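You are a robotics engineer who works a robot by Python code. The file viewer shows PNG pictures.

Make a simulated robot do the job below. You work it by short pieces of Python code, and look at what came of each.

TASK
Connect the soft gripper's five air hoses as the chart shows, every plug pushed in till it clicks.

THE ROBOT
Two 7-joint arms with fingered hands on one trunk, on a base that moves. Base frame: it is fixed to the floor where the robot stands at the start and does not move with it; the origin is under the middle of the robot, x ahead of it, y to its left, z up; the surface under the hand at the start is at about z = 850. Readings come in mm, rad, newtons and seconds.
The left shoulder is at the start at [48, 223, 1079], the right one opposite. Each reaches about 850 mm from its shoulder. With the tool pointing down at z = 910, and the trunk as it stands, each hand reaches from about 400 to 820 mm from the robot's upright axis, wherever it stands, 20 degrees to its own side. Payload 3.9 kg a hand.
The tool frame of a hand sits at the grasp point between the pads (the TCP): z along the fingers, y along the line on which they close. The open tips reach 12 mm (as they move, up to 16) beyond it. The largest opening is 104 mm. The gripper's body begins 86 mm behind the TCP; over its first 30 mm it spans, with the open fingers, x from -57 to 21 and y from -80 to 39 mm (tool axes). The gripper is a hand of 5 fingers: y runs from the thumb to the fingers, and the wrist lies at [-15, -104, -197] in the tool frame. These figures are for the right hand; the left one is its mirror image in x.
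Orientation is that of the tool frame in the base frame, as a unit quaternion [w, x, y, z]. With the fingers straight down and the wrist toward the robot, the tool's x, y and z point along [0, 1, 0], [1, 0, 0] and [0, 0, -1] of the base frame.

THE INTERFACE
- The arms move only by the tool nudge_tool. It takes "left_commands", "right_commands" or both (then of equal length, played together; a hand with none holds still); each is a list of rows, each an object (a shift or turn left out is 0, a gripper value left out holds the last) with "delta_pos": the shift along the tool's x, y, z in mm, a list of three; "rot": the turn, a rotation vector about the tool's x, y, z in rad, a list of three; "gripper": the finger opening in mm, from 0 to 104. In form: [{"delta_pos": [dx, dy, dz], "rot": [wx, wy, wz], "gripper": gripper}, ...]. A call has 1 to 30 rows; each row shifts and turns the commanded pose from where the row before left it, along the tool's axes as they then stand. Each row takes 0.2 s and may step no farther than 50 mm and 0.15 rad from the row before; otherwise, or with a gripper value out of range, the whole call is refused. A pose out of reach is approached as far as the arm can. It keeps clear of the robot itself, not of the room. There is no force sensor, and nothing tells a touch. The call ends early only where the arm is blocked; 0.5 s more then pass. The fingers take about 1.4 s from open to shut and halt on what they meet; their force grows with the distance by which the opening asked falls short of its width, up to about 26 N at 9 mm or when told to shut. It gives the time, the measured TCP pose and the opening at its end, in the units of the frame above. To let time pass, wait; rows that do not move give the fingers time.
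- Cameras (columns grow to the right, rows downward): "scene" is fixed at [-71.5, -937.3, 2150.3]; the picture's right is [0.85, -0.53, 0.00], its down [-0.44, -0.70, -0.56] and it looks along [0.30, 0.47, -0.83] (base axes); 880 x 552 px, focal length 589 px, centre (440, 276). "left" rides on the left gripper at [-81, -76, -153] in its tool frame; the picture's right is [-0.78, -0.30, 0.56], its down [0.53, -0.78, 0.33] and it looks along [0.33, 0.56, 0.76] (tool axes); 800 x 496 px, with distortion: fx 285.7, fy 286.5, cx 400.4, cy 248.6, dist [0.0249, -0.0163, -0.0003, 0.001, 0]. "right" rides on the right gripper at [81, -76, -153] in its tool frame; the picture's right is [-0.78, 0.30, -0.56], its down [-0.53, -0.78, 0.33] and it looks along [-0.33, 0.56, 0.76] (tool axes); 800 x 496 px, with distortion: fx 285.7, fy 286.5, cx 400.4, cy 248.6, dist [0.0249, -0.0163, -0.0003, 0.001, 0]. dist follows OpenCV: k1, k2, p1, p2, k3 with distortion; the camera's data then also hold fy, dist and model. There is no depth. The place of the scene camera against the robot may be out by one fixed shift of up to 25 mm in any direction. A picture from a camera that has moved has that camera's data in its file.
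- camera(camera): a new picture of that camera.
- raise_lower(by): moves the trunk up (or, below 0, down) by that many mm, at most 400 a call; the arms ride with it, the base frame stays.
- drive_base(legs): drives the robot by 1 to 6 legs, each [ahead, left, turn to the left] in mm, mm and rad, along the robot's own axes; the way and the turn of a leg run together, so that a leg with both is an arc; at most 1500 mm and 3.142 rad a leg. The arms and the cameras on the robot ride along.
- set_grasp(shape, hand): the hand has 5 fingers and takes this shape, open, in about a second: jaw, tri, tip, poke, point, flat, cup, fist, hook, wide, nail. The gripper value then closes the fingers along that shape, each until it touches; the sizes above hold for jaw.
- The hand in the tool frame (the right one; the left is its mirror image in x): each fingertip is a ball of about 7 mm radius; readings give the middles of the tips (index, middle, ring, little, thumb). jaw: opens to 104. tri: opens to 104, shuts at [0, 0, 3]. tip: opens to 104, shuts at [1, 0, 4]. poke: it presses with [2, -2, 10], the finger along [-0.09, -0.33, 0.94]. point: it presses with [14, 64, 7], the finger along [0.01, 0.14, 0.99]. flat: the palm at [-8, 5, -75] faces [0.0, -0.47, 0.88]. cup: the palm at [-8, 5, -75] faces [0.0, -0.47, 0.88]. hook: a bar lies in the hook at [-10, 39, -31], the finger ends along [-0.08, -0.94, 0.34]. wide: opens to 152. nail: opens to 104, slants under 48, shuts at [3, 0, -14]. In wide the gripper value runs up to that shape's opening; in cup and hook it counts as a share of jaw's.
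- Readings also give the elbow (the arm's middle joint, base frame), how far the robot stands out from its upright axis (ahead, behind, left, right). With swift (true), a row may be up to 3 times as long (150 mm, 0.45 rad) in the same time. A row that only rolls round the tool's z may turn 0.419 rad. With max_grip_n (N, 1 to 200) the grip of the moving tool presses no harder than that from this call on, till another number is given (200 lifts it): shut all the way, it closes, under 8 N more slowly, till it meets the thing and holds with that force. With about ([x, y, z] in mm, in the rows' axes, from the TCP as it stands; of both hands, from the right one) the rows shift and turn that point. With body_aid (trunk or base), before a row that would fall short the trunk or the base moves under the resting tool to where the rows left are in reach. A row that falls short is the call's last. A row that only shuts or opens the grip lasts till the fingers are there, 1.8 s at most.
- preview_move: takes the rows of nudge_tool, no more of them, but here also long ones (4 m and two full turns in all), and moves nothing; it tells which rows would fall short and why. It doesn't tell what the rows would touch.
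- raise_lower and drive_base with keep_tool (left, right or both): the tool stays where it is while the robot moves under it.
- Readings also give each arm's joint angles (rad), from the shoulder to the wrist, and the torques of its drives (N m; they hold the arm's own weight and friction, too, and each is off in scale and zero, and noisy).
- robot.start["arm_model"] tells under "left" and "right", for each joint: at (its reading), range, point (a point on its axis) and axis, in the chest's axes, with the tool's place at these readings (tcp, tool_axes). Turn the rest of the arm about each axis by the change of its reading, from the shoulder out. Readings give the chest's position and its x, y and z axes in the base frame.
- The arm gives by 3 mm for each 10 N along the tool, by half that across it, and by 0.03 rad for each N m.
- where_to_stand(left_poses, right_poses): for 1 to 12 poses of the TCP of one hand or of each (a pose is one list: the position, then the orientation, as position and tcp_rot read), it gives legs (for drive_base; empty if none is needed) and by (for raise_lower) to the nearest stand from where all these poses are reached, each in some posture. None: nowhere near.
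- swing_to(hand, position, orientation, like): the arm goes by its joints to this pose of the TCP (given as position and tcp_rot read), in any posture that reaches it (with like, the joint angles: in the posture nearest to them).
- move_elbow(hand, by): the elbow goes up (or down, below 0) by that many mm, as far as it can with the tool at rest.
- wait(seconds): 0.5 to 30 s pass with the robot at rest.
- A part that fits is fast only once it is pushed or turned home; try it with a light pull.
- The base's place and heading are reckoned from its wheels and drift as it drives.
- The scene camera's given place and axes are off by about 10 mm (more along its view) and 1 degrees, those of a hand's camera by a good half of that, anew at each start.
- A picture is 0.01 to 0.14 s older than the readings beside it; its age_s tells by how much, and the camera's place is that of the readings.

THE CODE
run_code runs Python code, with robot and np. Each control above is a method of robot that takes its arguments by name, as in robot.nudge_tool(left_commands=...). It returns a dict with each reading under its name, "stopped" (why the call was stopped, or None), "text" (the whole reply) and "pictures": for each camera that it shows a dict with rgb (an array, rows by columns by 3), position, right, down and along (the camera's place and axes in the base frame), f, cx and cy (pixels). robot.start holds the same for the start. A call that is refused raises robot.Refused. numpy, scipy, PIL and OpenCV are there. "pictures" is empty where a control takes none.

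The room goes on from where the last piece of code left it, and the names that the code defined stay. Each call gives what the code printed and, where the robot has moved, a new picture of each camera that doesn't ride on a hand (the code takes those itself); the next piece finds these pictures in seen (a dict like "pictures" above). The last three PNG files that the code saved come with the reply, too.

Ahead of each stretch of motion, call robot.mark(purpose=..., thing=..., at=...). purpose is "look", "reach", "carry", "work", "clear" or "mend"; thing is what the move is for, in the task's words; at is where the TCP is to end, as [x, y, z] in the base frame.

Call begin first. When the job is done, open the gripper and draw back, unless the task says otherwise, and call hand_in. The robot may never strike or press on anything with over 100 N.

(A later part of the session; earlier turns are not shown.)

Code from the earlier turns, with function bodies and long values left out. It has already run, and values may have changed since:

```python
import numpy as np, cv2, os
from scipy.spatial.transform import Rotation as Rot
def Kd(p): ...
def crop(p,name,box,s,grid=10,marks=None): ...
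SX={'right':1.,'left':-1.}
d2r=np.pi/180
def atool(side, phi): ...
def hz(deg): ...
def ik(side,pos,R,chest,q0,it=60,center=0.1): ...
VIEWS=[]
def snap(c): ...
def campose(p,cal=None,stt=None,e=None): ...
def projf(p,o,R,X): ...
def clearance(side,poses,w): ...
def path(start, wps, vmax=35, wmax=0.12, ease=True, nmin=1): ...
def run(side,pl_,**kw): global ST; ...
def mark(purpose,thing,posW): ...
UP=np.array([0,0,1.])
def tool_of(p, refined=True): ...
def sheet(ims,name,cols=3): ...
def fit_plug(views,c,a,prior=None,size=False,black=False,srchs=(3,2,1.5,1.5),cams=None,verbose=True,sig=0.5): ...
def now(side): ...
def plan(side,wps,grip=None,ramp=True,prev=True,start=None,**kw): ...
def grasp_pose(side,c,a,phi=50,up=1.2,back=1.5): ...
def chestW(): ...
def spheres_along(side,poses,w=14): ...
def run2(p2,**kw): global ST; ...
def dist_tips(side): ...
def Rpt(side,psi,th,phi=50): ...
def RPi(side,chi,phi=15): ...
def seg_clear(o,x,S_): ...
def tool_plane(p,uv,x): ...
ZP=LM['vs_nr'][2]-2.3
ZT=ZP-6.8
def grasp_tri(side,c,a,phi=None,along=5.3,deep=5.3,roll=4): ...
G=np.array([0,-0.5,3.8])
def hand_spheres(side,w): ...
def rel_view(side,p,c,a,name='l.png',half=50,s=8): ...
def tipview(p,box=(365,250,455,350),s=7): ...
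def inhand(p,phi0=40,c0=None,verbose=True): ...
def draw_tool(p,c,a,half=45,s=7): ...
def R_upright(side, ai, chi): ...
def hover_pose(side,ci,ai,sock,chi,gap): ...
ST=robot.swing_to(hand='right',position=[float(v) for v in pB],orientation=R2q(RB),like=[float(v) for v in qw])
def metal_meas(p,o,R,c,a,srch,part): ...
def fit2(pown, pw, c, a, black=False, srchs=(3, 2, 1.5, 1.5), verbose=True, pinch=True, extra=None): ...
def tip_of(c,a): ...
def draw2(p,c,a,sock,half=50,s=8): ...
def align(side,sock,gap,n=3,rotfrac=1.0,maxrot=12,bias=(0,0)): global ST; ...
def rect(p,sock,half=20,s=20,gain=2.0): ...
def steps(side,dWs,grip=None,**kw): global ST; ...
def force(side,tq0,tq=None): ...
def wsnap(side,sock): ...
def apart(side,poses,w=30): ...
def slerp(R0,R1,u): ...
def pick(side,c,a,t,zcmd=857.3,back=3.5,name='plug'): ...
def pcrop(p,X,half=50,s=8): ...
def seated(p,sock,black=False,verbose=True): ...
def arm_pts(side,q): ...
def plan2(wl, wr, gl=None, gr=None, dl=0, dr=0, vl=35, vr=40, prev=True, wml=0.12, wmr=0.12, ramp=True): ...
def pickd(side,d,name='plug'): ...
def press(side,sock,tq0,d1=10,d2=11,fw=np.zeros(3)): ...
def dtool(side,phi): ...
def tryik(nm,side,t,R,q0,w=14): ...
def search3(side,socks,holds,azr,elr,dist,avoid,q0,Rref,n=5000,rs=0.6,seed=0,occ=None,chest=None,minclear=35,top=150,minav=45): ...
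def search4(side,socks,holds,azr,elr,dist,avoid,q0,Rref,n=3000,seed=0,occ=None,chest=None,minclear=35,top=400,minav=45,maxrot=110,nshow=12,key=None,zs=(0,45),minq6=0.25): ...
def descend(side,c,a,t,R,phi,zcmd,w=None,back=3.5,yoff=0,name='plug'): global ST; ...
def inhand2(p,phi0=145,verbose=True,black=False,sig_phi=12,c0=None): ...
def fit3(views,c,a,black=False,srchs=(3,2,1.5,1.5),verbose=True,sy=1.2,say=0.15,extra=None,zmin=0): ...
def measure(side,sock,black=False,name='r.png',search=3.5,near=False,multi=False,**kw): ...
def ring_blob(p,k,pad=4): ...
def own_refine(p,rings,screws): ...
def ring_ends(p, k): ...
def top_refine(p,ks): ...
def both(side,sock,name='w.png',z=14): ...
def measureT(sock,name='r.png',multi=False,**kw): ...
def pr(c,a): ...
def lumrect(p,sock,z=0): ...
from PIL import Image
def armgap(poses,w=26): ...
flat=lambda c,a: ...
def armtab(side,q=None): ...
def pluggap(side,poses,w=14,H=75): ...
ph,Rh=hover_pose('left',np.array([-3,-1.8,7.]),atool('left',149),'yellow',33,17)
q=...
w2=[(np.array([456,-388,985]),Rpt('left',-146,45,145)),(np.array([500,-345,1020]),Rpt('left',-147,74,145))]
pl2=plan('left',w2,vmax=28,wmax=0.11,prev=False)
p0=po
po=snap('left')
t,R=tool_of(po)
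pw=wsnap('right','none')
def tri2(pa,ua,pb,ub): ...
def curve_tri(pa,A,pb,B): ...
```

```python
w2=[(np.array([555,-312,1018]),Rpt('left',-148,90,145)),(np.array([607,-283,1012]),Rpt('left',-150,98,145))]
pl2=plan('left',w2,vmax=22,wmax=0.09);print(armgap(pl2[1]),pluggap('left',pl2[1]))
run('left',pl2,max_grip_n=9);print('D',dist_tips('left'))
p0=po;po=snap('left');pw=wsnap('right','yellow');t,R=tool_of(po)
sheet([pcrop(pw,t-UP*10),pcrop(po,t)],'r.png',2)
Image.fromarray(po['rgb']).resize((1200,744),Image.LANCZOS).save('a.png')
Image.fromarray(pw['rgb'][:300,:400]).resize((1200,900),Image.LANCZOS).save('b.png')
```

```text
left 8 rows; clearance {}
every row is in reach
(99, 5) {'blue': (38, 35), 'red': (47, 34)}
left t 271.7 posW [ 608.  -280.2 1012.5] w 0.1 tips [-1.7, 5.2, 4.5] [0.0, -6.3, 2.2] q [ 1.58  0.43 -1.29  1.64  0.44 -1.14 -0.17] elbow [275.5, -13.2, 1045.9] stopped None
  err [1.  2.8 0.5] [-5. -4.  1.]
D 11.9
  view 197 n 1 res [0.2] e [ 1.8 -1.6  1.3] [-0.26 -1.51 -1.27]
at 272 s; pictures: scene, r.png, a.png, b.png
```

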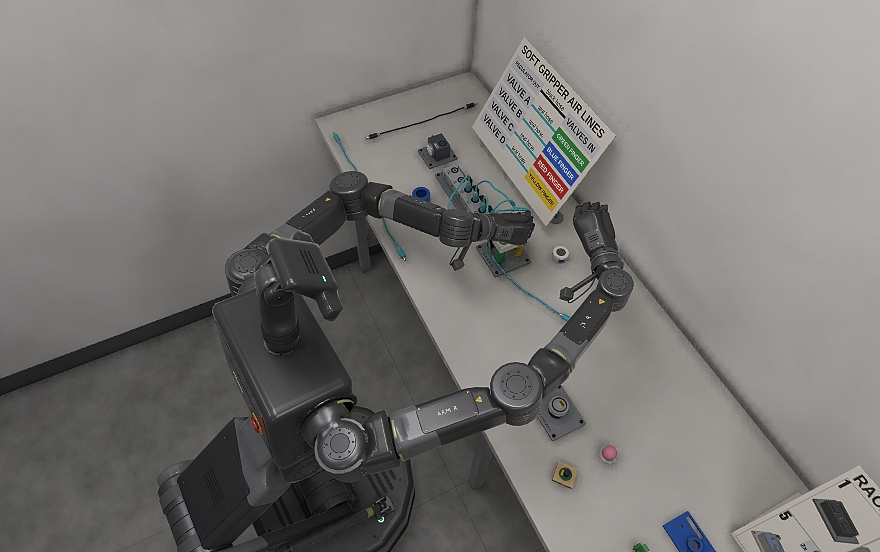

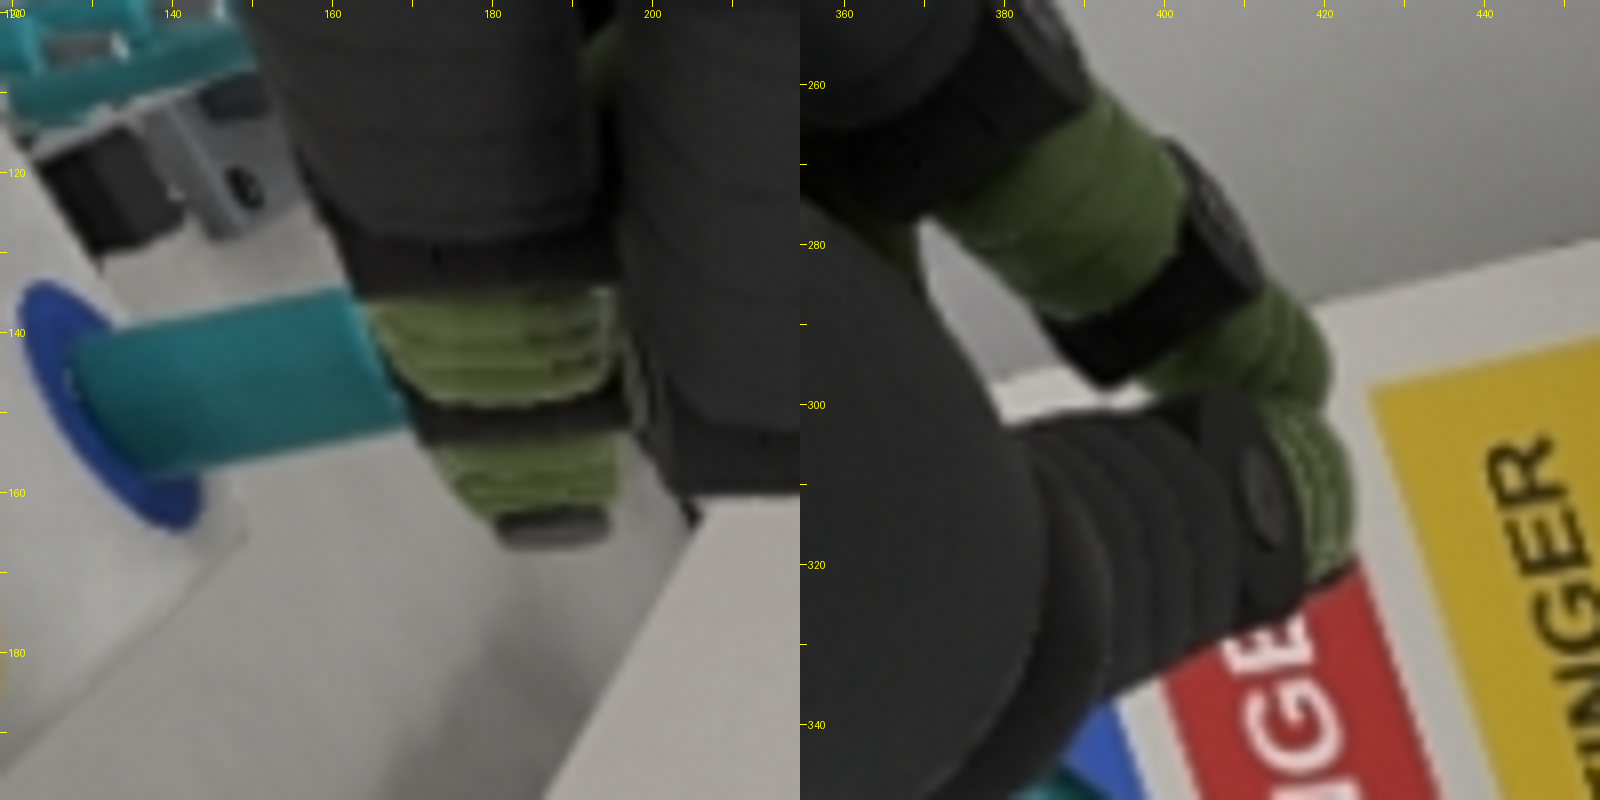

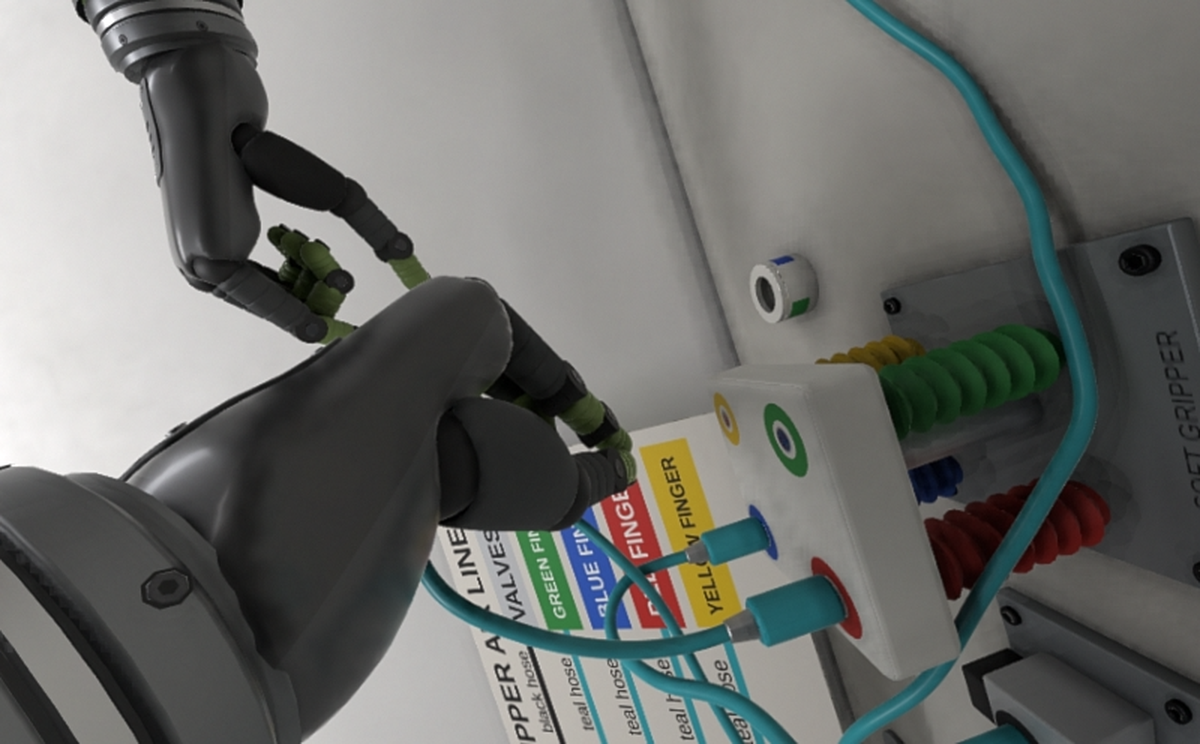

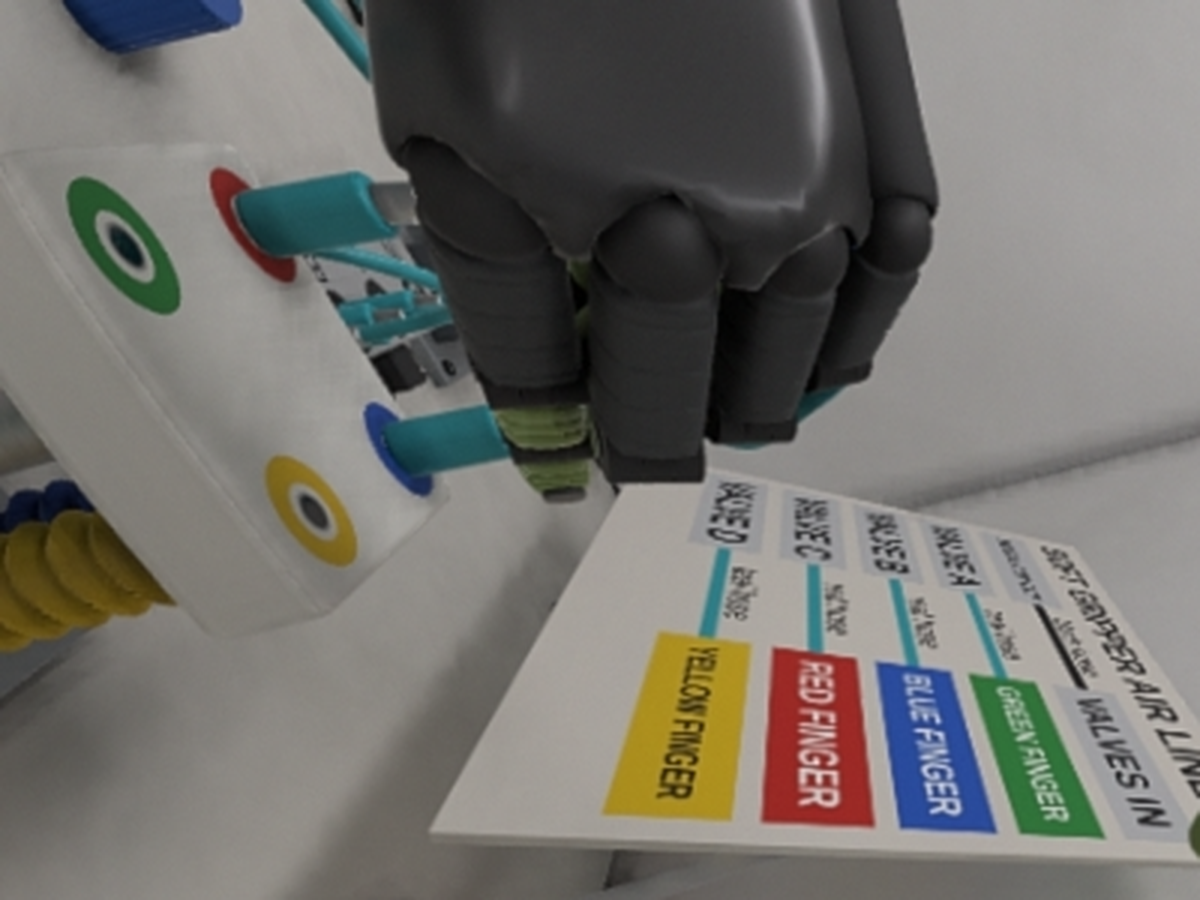

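```python
sc=snap('scene');im=crop(sc,None,(480,250,600,340),10) 
im.save('c.png')
crop(po,None,(560,380,700,496),8).save('a.png')
print(G,SX)
```

```text
[ 0.  -0.5  3.8] {'right': 1.0, 'left': -1.0}
at 274 s; pictures: c.png, a.png
```

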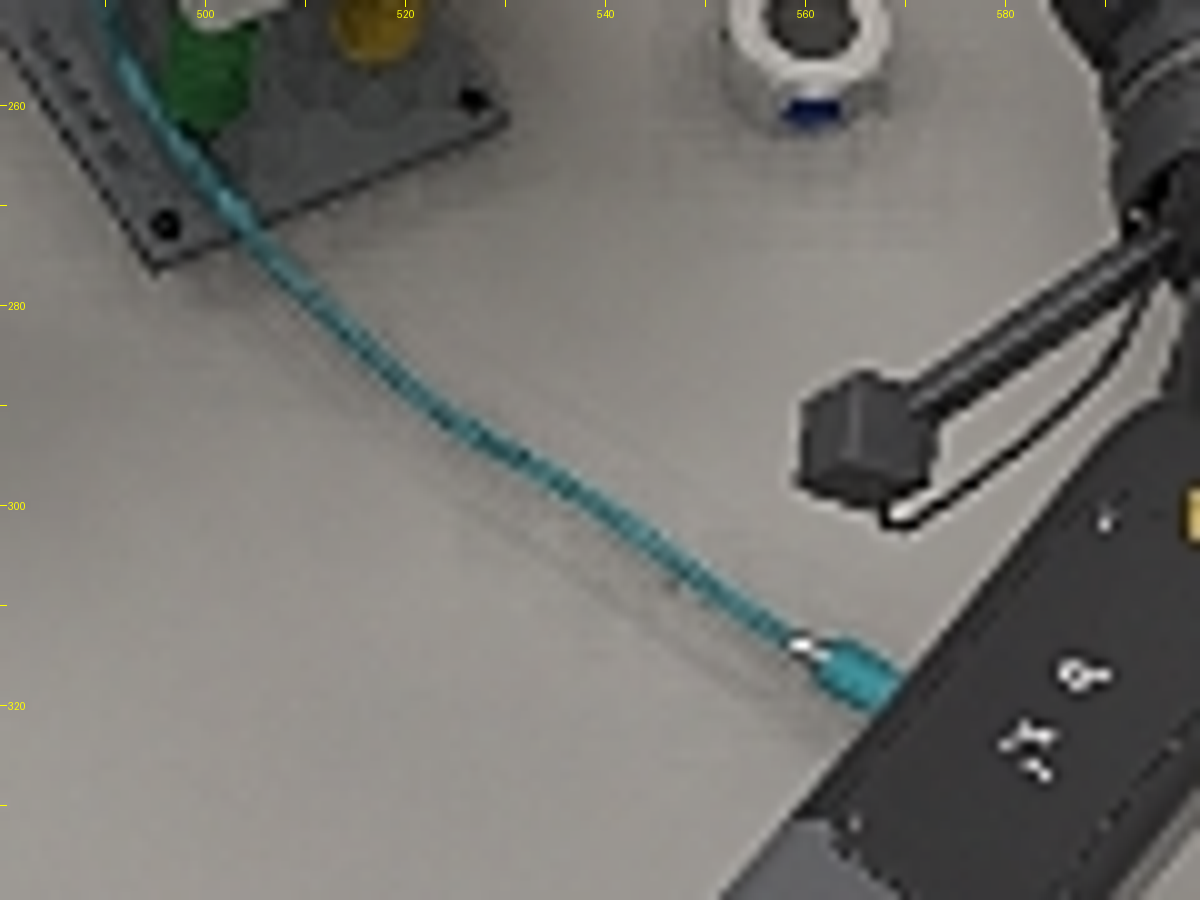

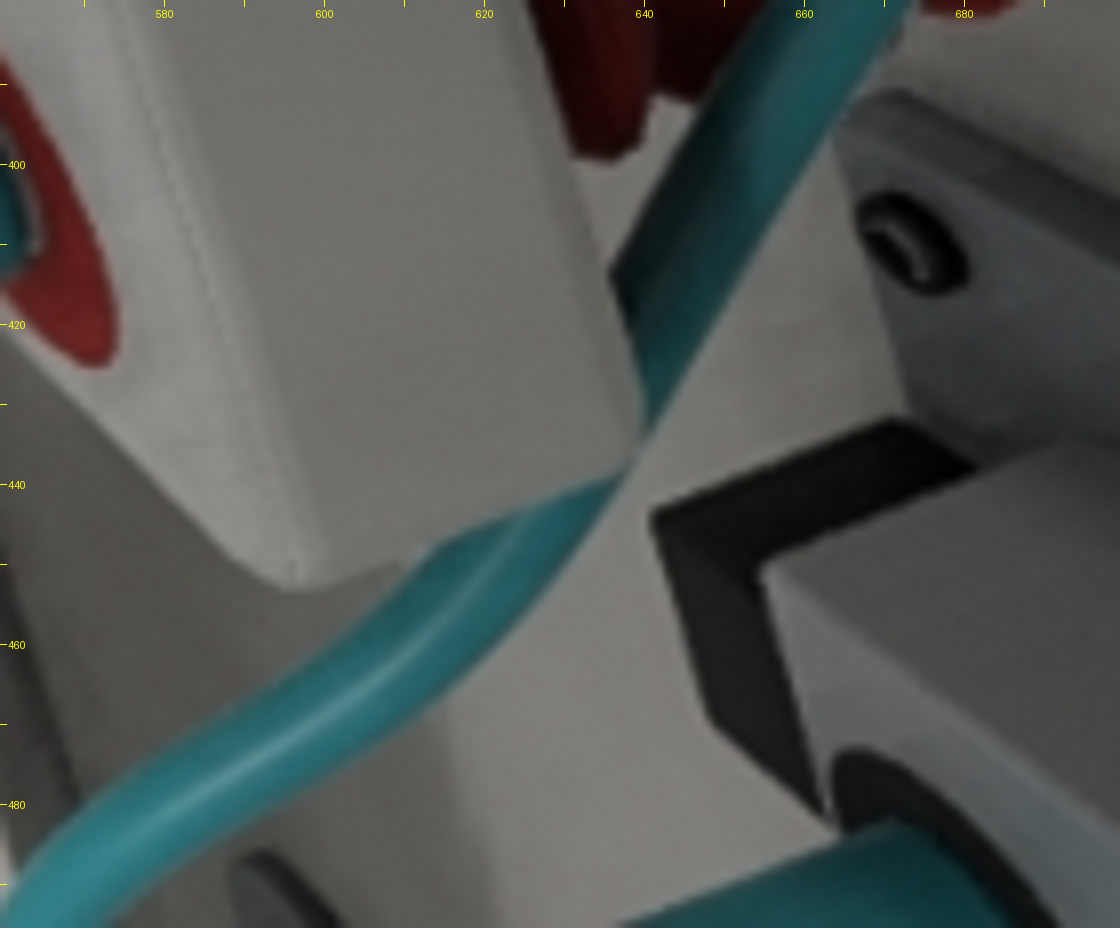

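```python
def onzW(p,uv,z):
    o,R=campose(p);v=R@np.r_[cv2.undistortPoints(np.array([[uv]],float),*Kd(p))[0,0],1];return o+v*(z-o[2])/v[2]
r_=onzW(sc,(561.6,315.2),ZP);f_=onzW(sc,(566,317.8),ZP);h_=onzW(sc,(545,305.5),ZT+3)
aP3=(r_-h_);aP3[2]=0;aP3/=np.linalg.norm(aP3);cP3=r_+aP3*12.6;print(r_,f_,cP3,np.degrees(np.arctan2(aP3[1],aP3[0])))
pg,Rg=grasp_pose('right',cP3,aP3,phi=50,up=0,back=3.5)
q0=ST['right_joint angles']
q,e,m,pts=ik('right',pg+UP*20,Rg,chestW(),q0);print('pick',q.round(2),round(e,1),round(m,2),pts[3].round(),pts[5].round(),clearance('right',[(pg,Rg)],26),armtab('right',q))
ci=G+atool('right',50)*3.5;ai=atool('right',48)
for sock in('yellow','green'):
  for chi in(30,45,60,75,90,105):
    ps=hover_pose('right',ci,ai,sock,chi,-12)
    q_,e,m,pts=ik('right',*ps,chestW(),q);print(sock,chi,q_.round(2),round(e,1),round(m,2),pts[3].round(),pluggap('right',[ps]),clearance('right',[ps],14))
```

```text
[ 602.542 -484.935  856.146] [ 607.304 -496.744  856.146] [ 606.764 -496.807  856.146] -70.41931853103002
pick [ 1.73  0.26 -1.8   1.32  0.6  -1.41  0.62] 0.0 0.6 [ 297. -640. 1080.] [ 459. -392. 1017.] {'table': (-0.7, 0, 1)} {}
yellow 30 [ 1.64 -0.09 -1.32  1.1   0.46 -1.62  2.35] 0.0 0.31 [ 298. -527. 1060.] {'blue': (28, 31), 'red': (29, 24)} {'stand': (9.2, 0, 1)}
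yellow 45 [ 1.59  0.04 -1.27  1.25  0.49 -1.45  2.15] 0.0 0.45 [ 301. -571. 1047.] {'blue': (31, 34), 'red': (39, 36)} {'stand': (9.2, 0, 1)}
yellow 60 [ 1.56  0.15 -1.22  1.3   0.61 -1.24  1.91] 0.0 0.55 [ 299. -605. 1039.] {'blue': (34, 37)} {'stand': (9.2, 0, 1)}
yellow 75 [ 1.56  0.21 -1.19  1.26  0.83 -1.04  1.58] 0.0 0.61 [ 296. -626. 1037.] {'blue': (37, 41)} {'stand': (9.2, 0, 1)}
yellow 90 [ 1.56  0.22 -1.16  1.12  1.15 -0.92  1.11] 0.0 0.62 [ 296. -628. 1039.] {'blue': (38, 42)} {'stand': (9.2, 0, 1)}
yellow 105 [ 1.57  0.14 -1.07  0.85  1.5  -0.96  0.56] 0.0 0.54 [ 300. -604. 1045.] {'blue': (35, 38)} {'stand': (9.2, 0, 1)}
green 30 [ 1.65 -0.04 -1.37  1.33  0.51 -1.77  2.47] 0.0 0.24 [ 300. -543. 1063.] {'red': (28, 32)} {'stand': (9.2, 0, 1)}
green 45 [ 1.59  0.09 -1.3   1.47  0.51 -1.59  2.27] 0.0 0.41 [ 301. -586. 1046.] {'red': (31, 34)} {'stand': (9.2, 0, 1)}
green 60 [ 1.55  0.2  -1.24  1.53  0.58 -1.38  2.03] 0.0 0.6 [ 297. -621. 1033.] {'red': (34, 37)} {'stand': (9.2, 0, 1)}
green 75 [ 1.53  0.27 -1.2   1.51  0.76 -1.16  1.73] 0.0 0.68 [ 291. -646. 1028.] {'red': (37, 41)} {'stand': (9.2, 0, 1)}
green 90 [ 1.52  0.31 -1.17  1.4   1.04 -0.99  1.33] 0.0 0.71 [ 289. -657. 1028.] {'red': (38, 42)} {'stand': (9.2, 0, 1)}
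green 105 [ 1.52  0.27 -1.11  1.21  1.38 -0.95  0.82] 0.0 0.67 [ 292. -646. 1029.] {'red': (35, 38)} {'stand': (9.2, 0, 1)}
at 274 s; pictures: none, as the robot has not moved
```

```python
ph,Rh=hover_pose('right',ci,ai,'yellow',80,16)
CP=[(np.array([520,-480,930.]),Rpt('right',-85,15)),(np.array([425,-430,980.]),Rpt('right',-105,45)),(np.array([375,-375,1035.]),Rpt('right',-120,70)),(np.array([480,-375,1070.]),Rpt('right',-110,85)),(np.array([585,-315,1035.]),Rpt('right',-100,90)),(ph,Rh)]
pp=path((pg+UP*30,Rg),CP,vmax=28,wmax=0.1)
q_=q;AV=[spheres_along('right',pp,20)];E=[]
for i,ps in enumerate(pp):
    q_,e,m,pts=ik('right',*ps,chestW(),q_,center=0.03);E.append(np.linspace(pts[3],pts[5],6))
    if i%3==0: print(i,q_.round(2),round(e,1),round(m,2),pts[3].round(),pts[5].round())
print(len(pp),clearance('right',pp,14),pluggap('right',pp))
E=np.concatenate(E)
hosez=np.array([[564,-221,1040],[590,-220,1080],[620,-200,1040],[612,-100,970],[560,-150,990],[540,-200,1040],[520,-260,1100],[470,-310,1120],[570,-260,1110]],float)
avoid=(np.r_[AV[0][0],E,hosez],np.r_[AV[0][1],[50]*len(E),[20]*len(hosez)])
holds=[[hover_pose('right',ci,ai,'yellow',80,g) for g in(-10,0,10)]]
gd=search4('left',['yellow'],holds,(140,200),(12,42),(170,290),avoid,ST['left_joint angles'],now('left')[1],n=2500,occ=['red'],minav=35)
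```

```text
0 [ 1.72  0.28 -1.73  1.36  0.6  -1.48  0.61] 0.0 0.53 [ 295. -647. 1080.] [ 452. -392. 1036.]
3 [ 1.86  0.33 -1.74  1.55  0.85 -1.64  0.88] 0.0 0.36 [ 288. -663. 1122.] [ 413. -389. 1091.]
6 [ 2.05  0.37 -1.83  1.72  1.13 -1.61  1.25] 0.0 0.4 [ 270. -677. 1179.] [ 373. -395. 1134.]
9 [ 2.16  0.41 -1.82  1.84  1.3  -1.57  1.56] 0.0 0.43 [ 255. -688. 1208.] [ 336. -399. 1167.]
12 [ 2.23  0.43 -1.76  1.97  1.37 -1.56  1.92] 0.0 0.45 [ 242. -693. 1228.] [ 289. -396. 1194.]
15 [ 2.28  0.43 -1.69  2.07  1.38 -1.55  2.27] 0.0 0.44 [ 233. -693. 1243.] [ 245. -392. 1214.]
18 [ 2.12  0.55 -1.55  1.96  1.22 -1.41  2.06] 0.0 0.55 [ 240. -732. 1195.] [ 298. -436. 1228.]
21 [ 1.92  0.54 -1.42  1.71  1.14 -1.21  1.78] 0.0 0.8 [ 259. -728. 1142.] [ 379. -460. 1215.]
24 [ 1.77  0.38 -1.34  1.4   1.11 -1.05  1.54] 0.0 0.78 [ 286. -678. 1103.] [ 450. -436. 1181.]
27 [ 1.68  0.23 -1.29  1.21  1.04 -0.96  1.47] 0.0 0.64 [ 298. -633. 1074.] [ 483. -404. 1144.]
28 {'table': (34.5, 0, 1), 'stand': (37.2, 27, 1)} {}
0 t [ 575.  -94. 1037.] z [ 0.85  0.18 -0.5 ] mm/px 0.82 el 13 az 141 d 287 [ 392. -103. 1025.] clr 117 los 3 av 43 q [ 1.4  1.1 -1.1  1.9  0.7 -0.6 -0.1] [ 139.  146. 1028.] rot 26
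1
at 276 s; pictures: none, as the robot has not moved
```

```python
holds=[[hover_pose('right',ci,ai,'yellow',80,g) for g in(2,10)]]
gd=search4('left',['yellow'],holds,(140,200),(10,35),(160,290),avoid,ST['left_joint angles'],now('left')[1],n=5000,occ=['red'],minav=25,seed=1,zs=(0,35),key=lambda o:o[0]+o[8]*0.001-o[10]*0.004)
print(now('left')[0],now('left')[1].round(2))
```

```text
0 t [ 600. -128. 1073.] z [ 0.66  0.46 -0.59] mm/px 0.46 el 33 az 162 d 211 [ 443. -224. 1078.] clr 123 los 5 av 26 q [ 1.5  0.7 -1.   1.8  0.2 -1.3  0.4] [ 230.   64. 1028.] rot 42
1 t [ 611. -133. 1096.] z [ 0.82  0.37 -0.43] mm/px 0.46 el 29 az 154 d 216 [ 441. -198. 1067.] clr 135 los 7 av 36 q [ 1.4  0.8 -1.   1.8  0.2 -1.   0.3] [ 212.   83. 1017.] rot 36
2 t [ 618. -159. 1111.] z [ 0.91  0.31 -0.29] mm/px 0.46 el 27 az 153 d 208 [ 446. -195. 1056.] clr 123 los 8 av 28 q [ 1.4  0.8 -1.   1.8  0.1 -0.8  0.2] [ 213.   81. 1014.] rot 32
3 t [ 635. -132. 1059.] z [ 0.83  0.13 -0.54] mm/px 0.45 el 28 az 148 d 203 [ 458. -183. 1055.] clr 112 los 9 av 33 q [ 1.3  0.8 -0.9  1.7  0.3 -0.7  0.4] [201.  83. 985.] rot 50
4 t [ 635. -175. 1121.] z [ 0.95  0.07 -0.3 ] mm/px 0.50 el 30 az 143 d 218 [ 459. -166. 1069.] clr 126 los 8 av 30 q [ 1.5  0.8 -1.1  1.6  0.6 -0.4 -0.2] [ 210.   89. 1036.] rot 33
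5 t [ 648. -149. 1064.] z [ 0.79 -0.04 -0.61] mm/px 0.49 el 33 az 144 d 213 [ 466. -175. 1078.] clr 105 los 7 av 34 q [ 1.3  0.7 -0.9  1.6  0.6 -0.6  0.2] [ 211.   78. 1000.] rot 53
6 t [ 636. -119. 1042.] z [ 0.89  0.11 -0.44] mm/px 0.43 el 17 az 143 d 193 [ 461. -169. 1017.] clr 95 los 12 av 26 q [ 1.1  0.8 -0.8  1.7  0.  -0.5  0.6] [183.  85. 952.] rot 53
7 t [ 606. -112. 1032.] z [ 0.65  0.31 -0.69] mm/px 0.49 el 28 az 153 d 211 [ 444. -196. 1060.] clr 106 los 8 av 25 q [ 1.4  0.8 -1.   1.8  0.3 -1.1  0.4] [ 208.   85. 1007.] rot 48
8 t [ 614. -140. 1059.] z [ 0.77  0.17 -0.61] mm/px 0.49 el 31 az 157 d 211 [ 444. -209. 1070.] clr 103 los 7 av 29 q [ 1.3  0.7 -0.9  1.8  0.2 -0.9  0.6] [207.  77. 986.] rot 55
9 t [ 648. -142. 1044.] z [ 0.74  0.03 -0.68] mm/px 0.51 el 31 az 142 d 209 [ 469. -171. 1070.] clr 98 los 8 av 28 q [ 1.4  0.7 -0.9  1.5  0.7 -0.7  0.1] [ 213.   79. 1009.] rot 48
10 t [ 641. -131. 1093.] z [ 0.83  0.12 -0.55] mm/px 0.53 el 32 az 140 d 236 [ 458. -150. 1088.] clr 132 los 8 av 48 q [ 1.5  0.8 -1.   1.6  0.8 -0.6 -0.1] [ 208.   92. 1036.] rot 36
11 t [ 596. -156. 1107.] z [ 0.82  0.34 -0.46] mm/px 0.52 el 32 az 162 d 229 [ 426. -220. 1082.] clr 139 los 6 av 36 q [ 1.4  0.7 -1.   1.9  0.2 -1.   0.3] [ 219.   75. 1021.] rot 38
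852
[ 606.322 -281.598 1011.822] [[ 0.39  0.5   0.77]
 [ 0.23 -0.87  0.44]
 [ 0.89  0.01 -0.45]]
at 281 s; pictures: none, as the robot has not moved
```

```python
gd=search4('left',['yellow'],holds,(152,175),(14,28),(230,300),avoid,ST['left_joint angles'],now('left')[1],n=2500,occ=['red'],minav=40,seed=2,zs=(0,35),key=lambda o:o[0]+o[8]*0.002-o[10]*0.004+max(0,o[1][0]-535)*0.006+max(0,1060-o[1][2])*0.005,nshow=8)
```

```text
0 t [ 535. -179. 1156.] z [ 0.92  0.39 -0.03] mm/px 0.61 el 22 az 161 d 266 [ 377. -200. 1063.] clr 176 los 9 av 41 q [ 1.5  0.8 -1.1  2.1  0.  -1.   0. ] [ 198.  101. 1037.] rot 33
1 t [ 533.  -89. 1075.] z [ 0.68  0.38 -0.63] mm/px 0.60 el 27 az 158 d 278 [ 380. -189. 1088.] clr 151 los 8 av 66 q [ 1.4  0.9 -1.   2.1  0.3 -1.3  0.6] [ 177.  118. 1022.] rot 52
2 t [ 521. -191. 1165.] z [0.96 0.27 0.08] mm/px 0.62 el 21 az 159 d 275 [ 370. -186. 1058.] clr 171 los 10 av 48 q [ 1.5  0.9 -1.1  2.1 -0.  -0.8  0. ] [ 183.  115. 1034.] rot 37
3 t [ 541. -146. 1117.] z [ 0.87  0.4  -0.29] mm/px 0.58 el 22 az 165 d 256 [ 382. -219. 1059.] clr 149 los 9 av 49 q [ 1.3  0.8 -1.   2.1 -0.1 -1.1  0.4] [ 194.   96. 1000.] rot 43
4 t [ 512. -148. 1155.] z [ 0.88  0.46 -0.15] mm/px 0.64 el 23 az 163 d 292 [ 354. -200. 1076.] clr 191 los 9 av 72 q [ 1.5  0.9 -1.1  2.2  0.  -1.2  0.2] [ 188.  111. 1037.] rot 34
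5 t [ 525. -155. 1131.] z [ 0.93  0.37 -0.01] mm/px 0.60 el 15 az 159 d 259 [ 376. -191. 1029.] clr 141 los 12 av 47 q [ 1.3  0.9 -1.   2.2 -0.3 -0.9  0.3] [ 171.  116. 1000.] rot 40
6 t [ 534. -111. 1069.] z [ 0.81  0.29 -0.51] mm/px 0.59 el 23 az 163 d 262 [ 379. -210. 1063.] clr 126 los 9 av 52 q [ 1.2  0.8 -0.8  2.1 -0.1 -1.2  0.8] [171. 105. 970.] rot 62
7 t [ 525.  -91. 1071.] z [ 0.68  0.38 -0.63] mm/px 0.63 el 26 az 160 d 282 [ 372. -193. 1084.] clr 148 los 8 av 65 q [ 1.4  0.9 -0.9  2.1  0.2 -1.3  0.6] [ 174.  120. 1018.] rot 53
709
at 281 s; pictures: none, as the robot has not moved
```

```python
WL=(gd[1][1],gd[1][2]);t,R=now('left');tr,Rr=now('right')
wl=[(np.array([535,-305,1028.]),R),(np.array([490,-220,1055.]),slerp(R,WL[1],0.45)),WL]
wr=[(np.array([665,-470,1020.]),slerp(Rr,Rg,0.55)),(pg+UP*24,Rg)]
p2=plan2(wl,wr,gl=None,gr=30,dr=2,vl=35,vr=35,wmr=0.13)
print(pluggap('left',p2[2],H=120),np.degrees(np.linalg.norm(Rot.from_matrix(Rr.T@Rg).as_rotvec())))
```

```text
16 rows; L {} R {'table': (23.3, 15, 1)} hands apart 101 at 0
every row is in reach
{} 89.9443454953561
at 281 s; pictures: scene
```

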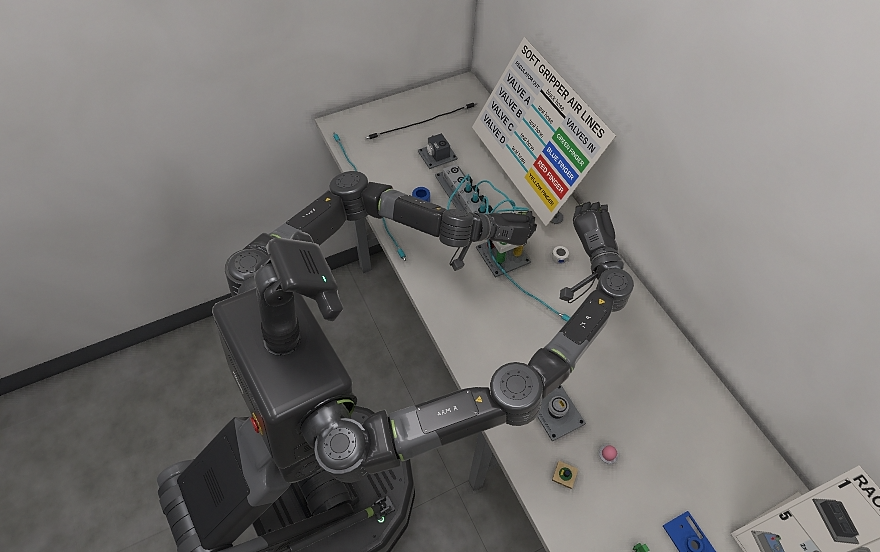

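```python
p2=plan2(wl,wr,gl=24,gr=30,dr=2,vl=35,vr=35,wmr=0.13,prev=False)
mark('mend','free plug of the D hose',pg+UP*24)
run2(p2)
po=snap('right');t,R=tool_of(po)
c,a=fit_plug([po],cP3,aP3,prior=flat,srchs=(6,4,3,2,1.5))
sheet([draw2(po,c,a,c)],'r.png')
pw=snap('left');Image.fromarray(pw['rgb']).resize((1600,992),Image.LANCZOS).save('a.png')
Image.fromarray(po['rgb']).resize((1200,744),Image.LANCZOS).save('b.png')
```

```text
left t 285.1 posW [ 534.7  -85.9 1075.7] w 24.9 tips [0.2, 19.7, 4.0] [0.0, -20.5, 2.4] q [ 1.37  0.9  -0.93  2.06  0.27 -1.31  0.56] elbow [179.2, 108.2, 1022.2] stopped None
  err [1.  0.9 1.7] [ 5. -2. -0.]
right t 285.1 posW [ 605.1 -488.6  883.2] w 28.9 tips [0.4, 22.4, 4.6] [0.0, -22.7, 3.1] q [ 1.98  0.14 -2.23  1.32  0.9  -1.2   0.84] elbow [291.6, -611.1, 1159.9] stopped None
  err [-0.4  0.9  1.1] [-2. -5.  5.]
plug [ 613.57 -503.56  856.16] [ 0.344 -0.939 -0.002] az -69.9 n [35] rms 0.47 sd [0.72 1.11 0.28 0.66 0.2 ]
at 285 s; pictures: scene, r.png, a.png, b.png
```

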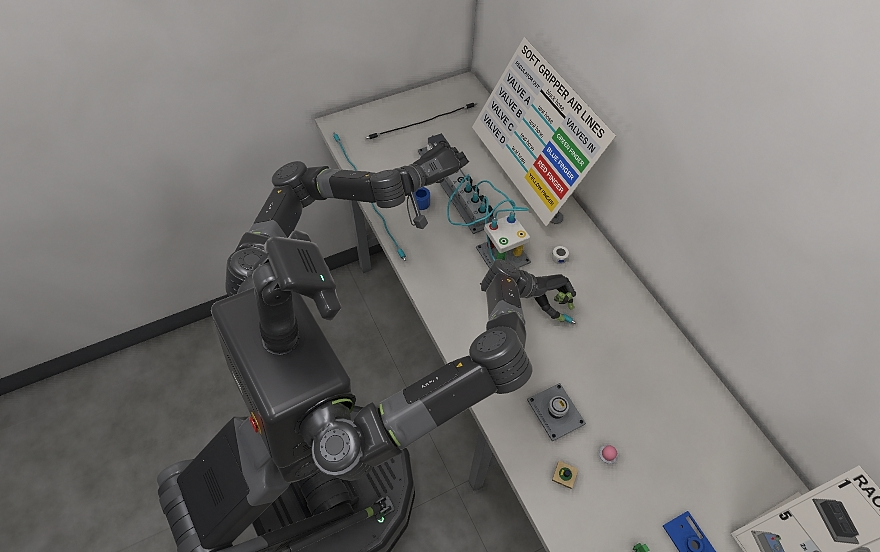

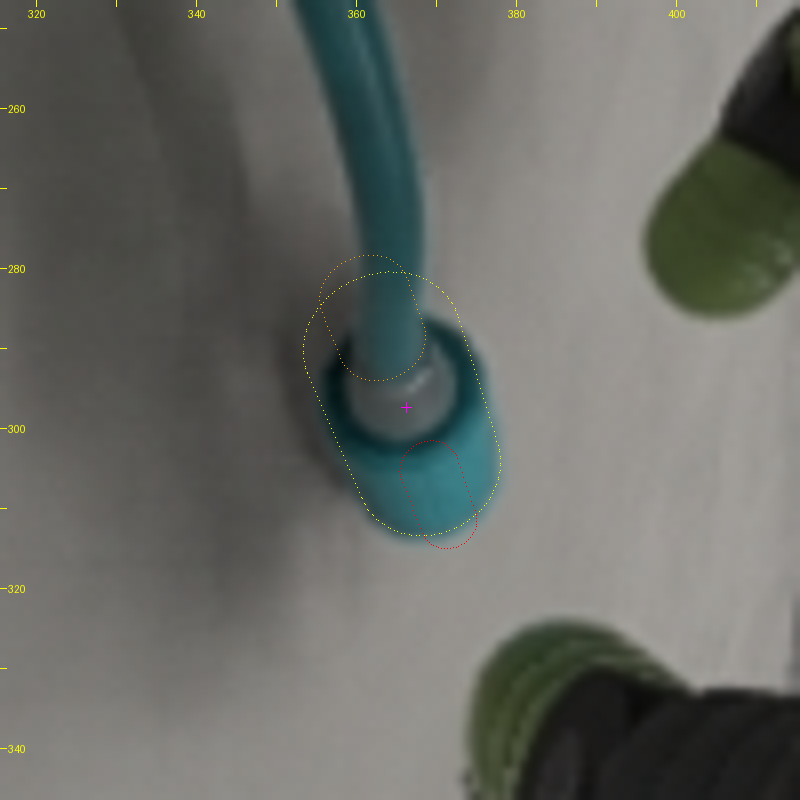

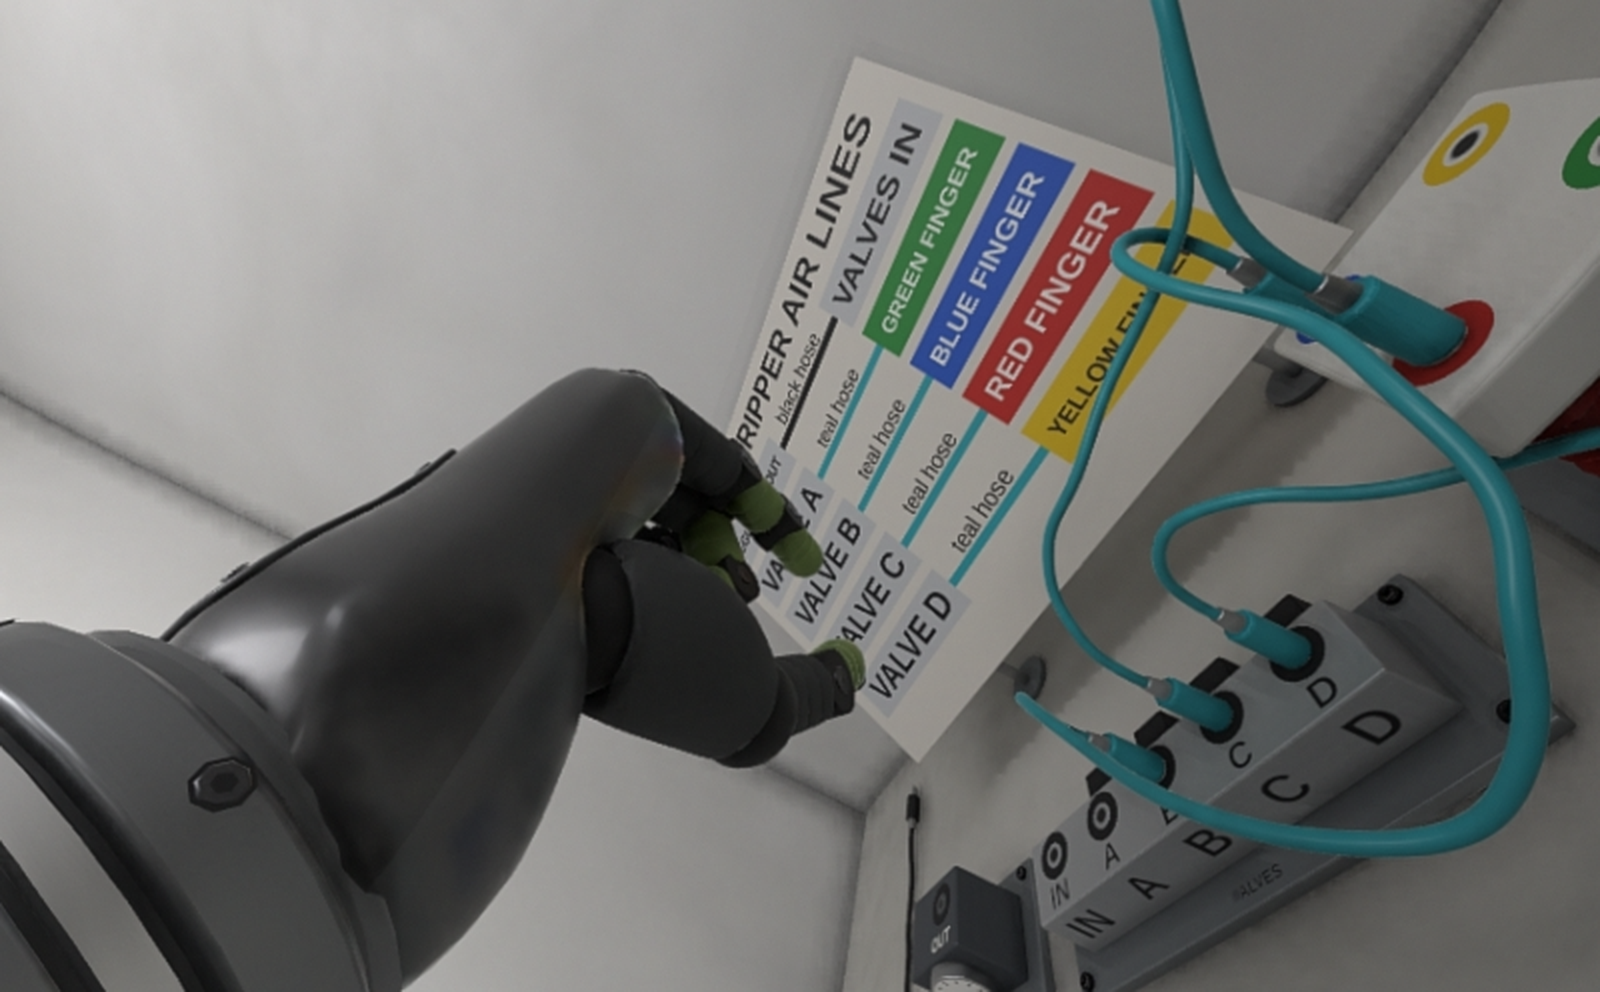

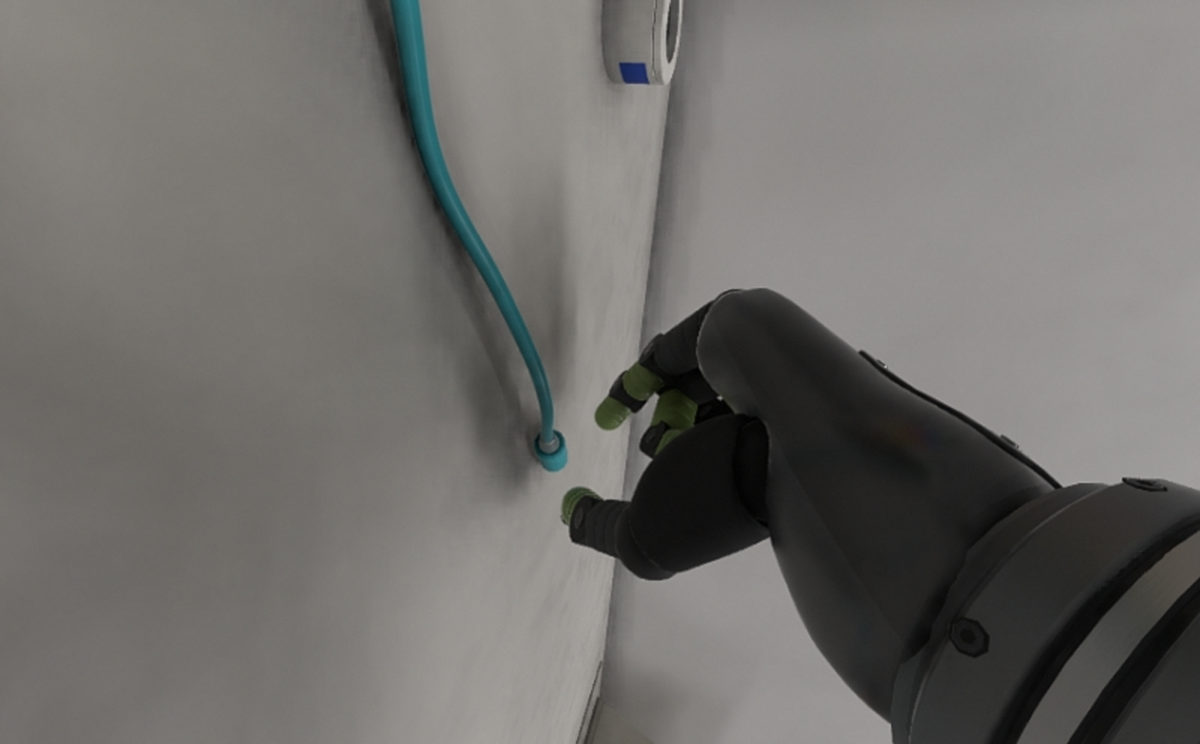

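```python
sc=snap('scene')
def lowest(c,a):
    h=np.sqrt(1-a[2]**2);return min(c[2]+a[2]*12.2-6.9*h,c[2]-a[2]*12.2-6.9*h,c[2]+a[2]*24.5-2.6*h)
ont=lambda c,a:[(lowest(c,a)-ZT)/0.3]
best=[]
for tilt in(0,-6,-12,-18):
  for dl in(-6,0,6):
    a0=np.cos(tilt*d2r)*hz(-70)+np.sin(tilt*d2r)*UP;c0=np.array([612,-502,856.1-tilt*0.2])+hz(-70)*dl
    c,a=fit_plug([po],c0,a0,prior=ont,srchs=(5,3,2,1.5,1.2),verbose=False);n=len(po['edges'])
    best.append((n,c,a));print(tilt,dl,n,c.round(1),a.round(2))
n,c,a=max(best,key=lambda b:b[0])
sheet([draw2(po,c,a,c,half=25,s=16),draw2(sc,c,a,c,half=25,s=16)],'r.png')
```

```text
0 -6 36 [ 613.6 -503.5  856.2] [ 0.34 -0.94 -0.  ]
0 0 47 [ 612.6 -505.   857.4] [ 0.48 -0.87 -0.13]
0 6 47 [ 612.6 -505.   857.4] [ 0.48 -0.87 -0.13]
-6 -6 39 [ 612.3 -505.1  857.6] [ 0.51 -0.85 -0.15]
-6 0 46 [ 612.7 -505.1  857.4] [ 0.48 -0.86 -0.13]
-6 6 47 [ 612.5 -504.9  857.4] [ 0.48 -0.87 -0.13]
-12 -6 46 [ 612.5 -505.   857.4] [ 0.48 -0.86 -0.14]
-12 0 45 [ 612.6 -505.   857.4] [ 0.48 -0.87 -0.13]
-12 6 47 [ 612.6 -505.1  857.4] [ 0.49 -0.86 -0.13]
-18 -6 26 [ 617.9 -502.9  856.9] [-0.14 -0.99 -0.06]
-18 0 25 [ 617.5 -502.8  857. ] [-0.1  -0.99 -0.07]
-18 6 25 [ 617.3 -502.7  857.1] [-0.08 -0.99 -0.08]
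at 285 s; pictures: r.png
```

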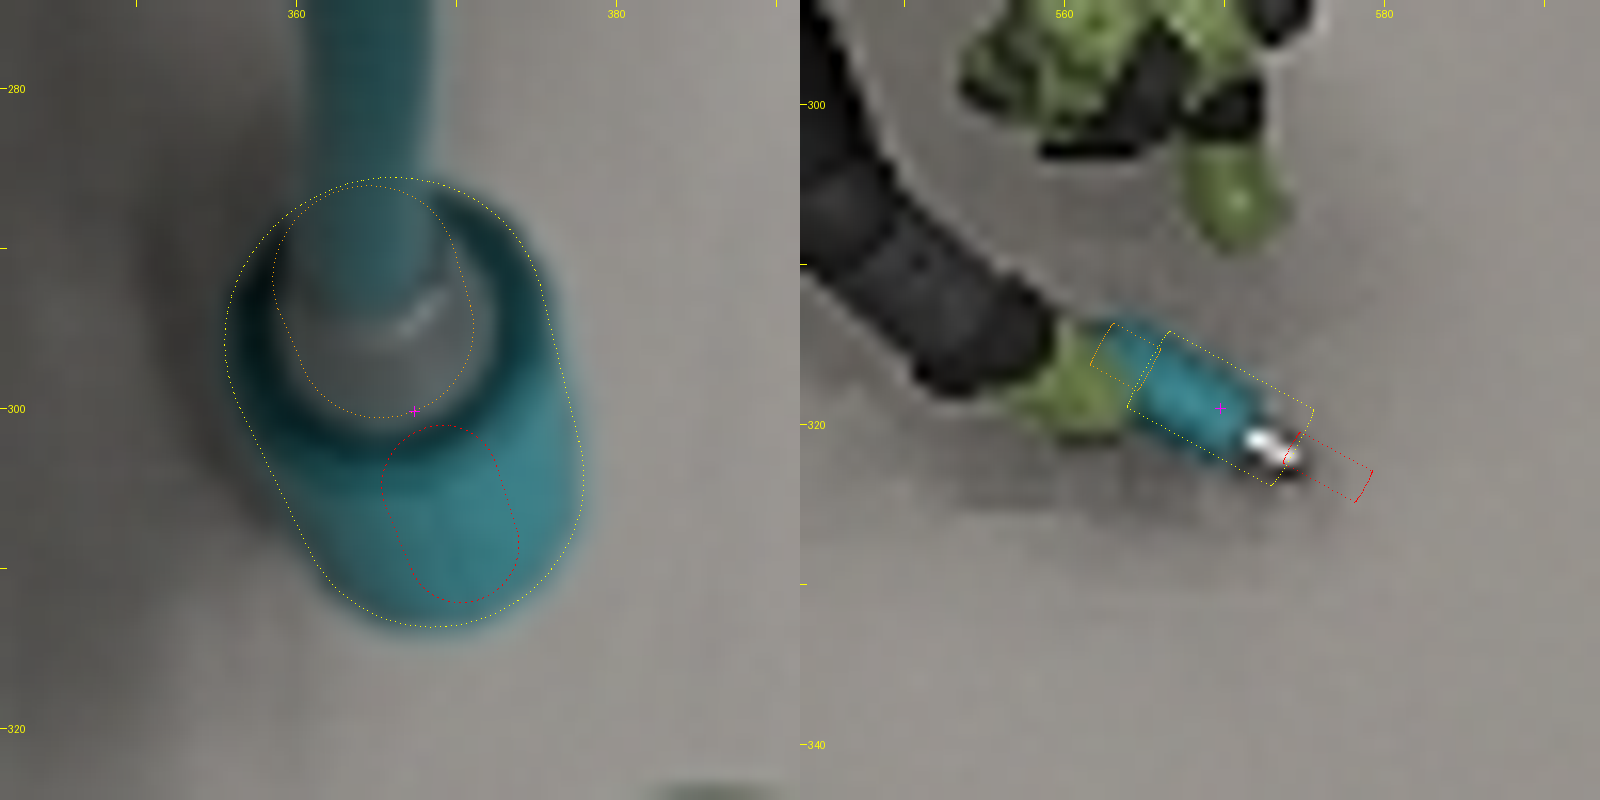

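```python
scs=[q for q in VIEWS if q['cam']=='scene'][-5:];print([(q['id'],q['state']['t']) for q in scs])
s_old=[q for q in scs if 241<q['state']['t']<243][0]
cs,as_=fit_plug([s_old],np.array([474.4,-496.6,856.1]),hz(-101),prior=flat,srchs=(2.5,2,1.5,1.2));off=np.array([474.4,-496.6,856.1])-cs;print(off)
o_s,R_s=campose(sc);cams=[campose(po),(o_s+off*[1,1,0],R_s)]
res=[]
for dl in(-10,-6,-2):
    c2,a2=fit_plug([po,sc],c+a*dl,a,prior=lambda c,a:[(lowest(c,a)-ZT)/0.8],cams=cams,srchs=(3,2,1.5,1.2));res.append((len(po['edges'])+len(sc['edges']),c2,a2))
n,c2,a2=max(res,key=lambda b:b[0])
sheet([draw2(po,c2,a2,c2,half=25,s=16),draw2(sc,c2-off*[1,1,0],a2,c2,half=25,s=16)],'r.png')
t,R=tool_of(po);T=np.array(ST['right_fingertips']);print(projf(sc,*cams[1],np.array([t+R@T[0],t+R@T[4]]))[0])
```

```text
[(151, 216.5), (183, 241.9), (188, 255.4), (198, 271.7), (201, 285.1)]
plug [ 473.98 -495.24  856.15] [-0.202 -0.979  0.001] az -101.7 n [36] rms 0.26 sd [0.3  0.65 0.3  0.73 0.39] 
[ 0.421 -1.356 -0.046]
plug [ 608.43 -500.77  859.22] [ 0.516 -0.843 -0.154] az -58.5 n [43, 30] rms 0.97 sd [0.62 0.68 0.34 0.66 0.21] 
plug [ 608.75 -500.47  858.94] [ 0.487 -0.863 -0.135] az -60.6 n [39, 29] rms 0.99 sd [0.56 0.62 0.41 1.11 0.27] 
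plug [ 609.14 -500.85  858.78] [ 0.477 -0.869 -0.133] az -61.2 n [42, 29] rms 1.01 sd [0.69 0.82 0.41 0.95 0.25] 
[[570.584 305.702]
 [560.951 317.537]]
at 285 s; pictures: r.png
```

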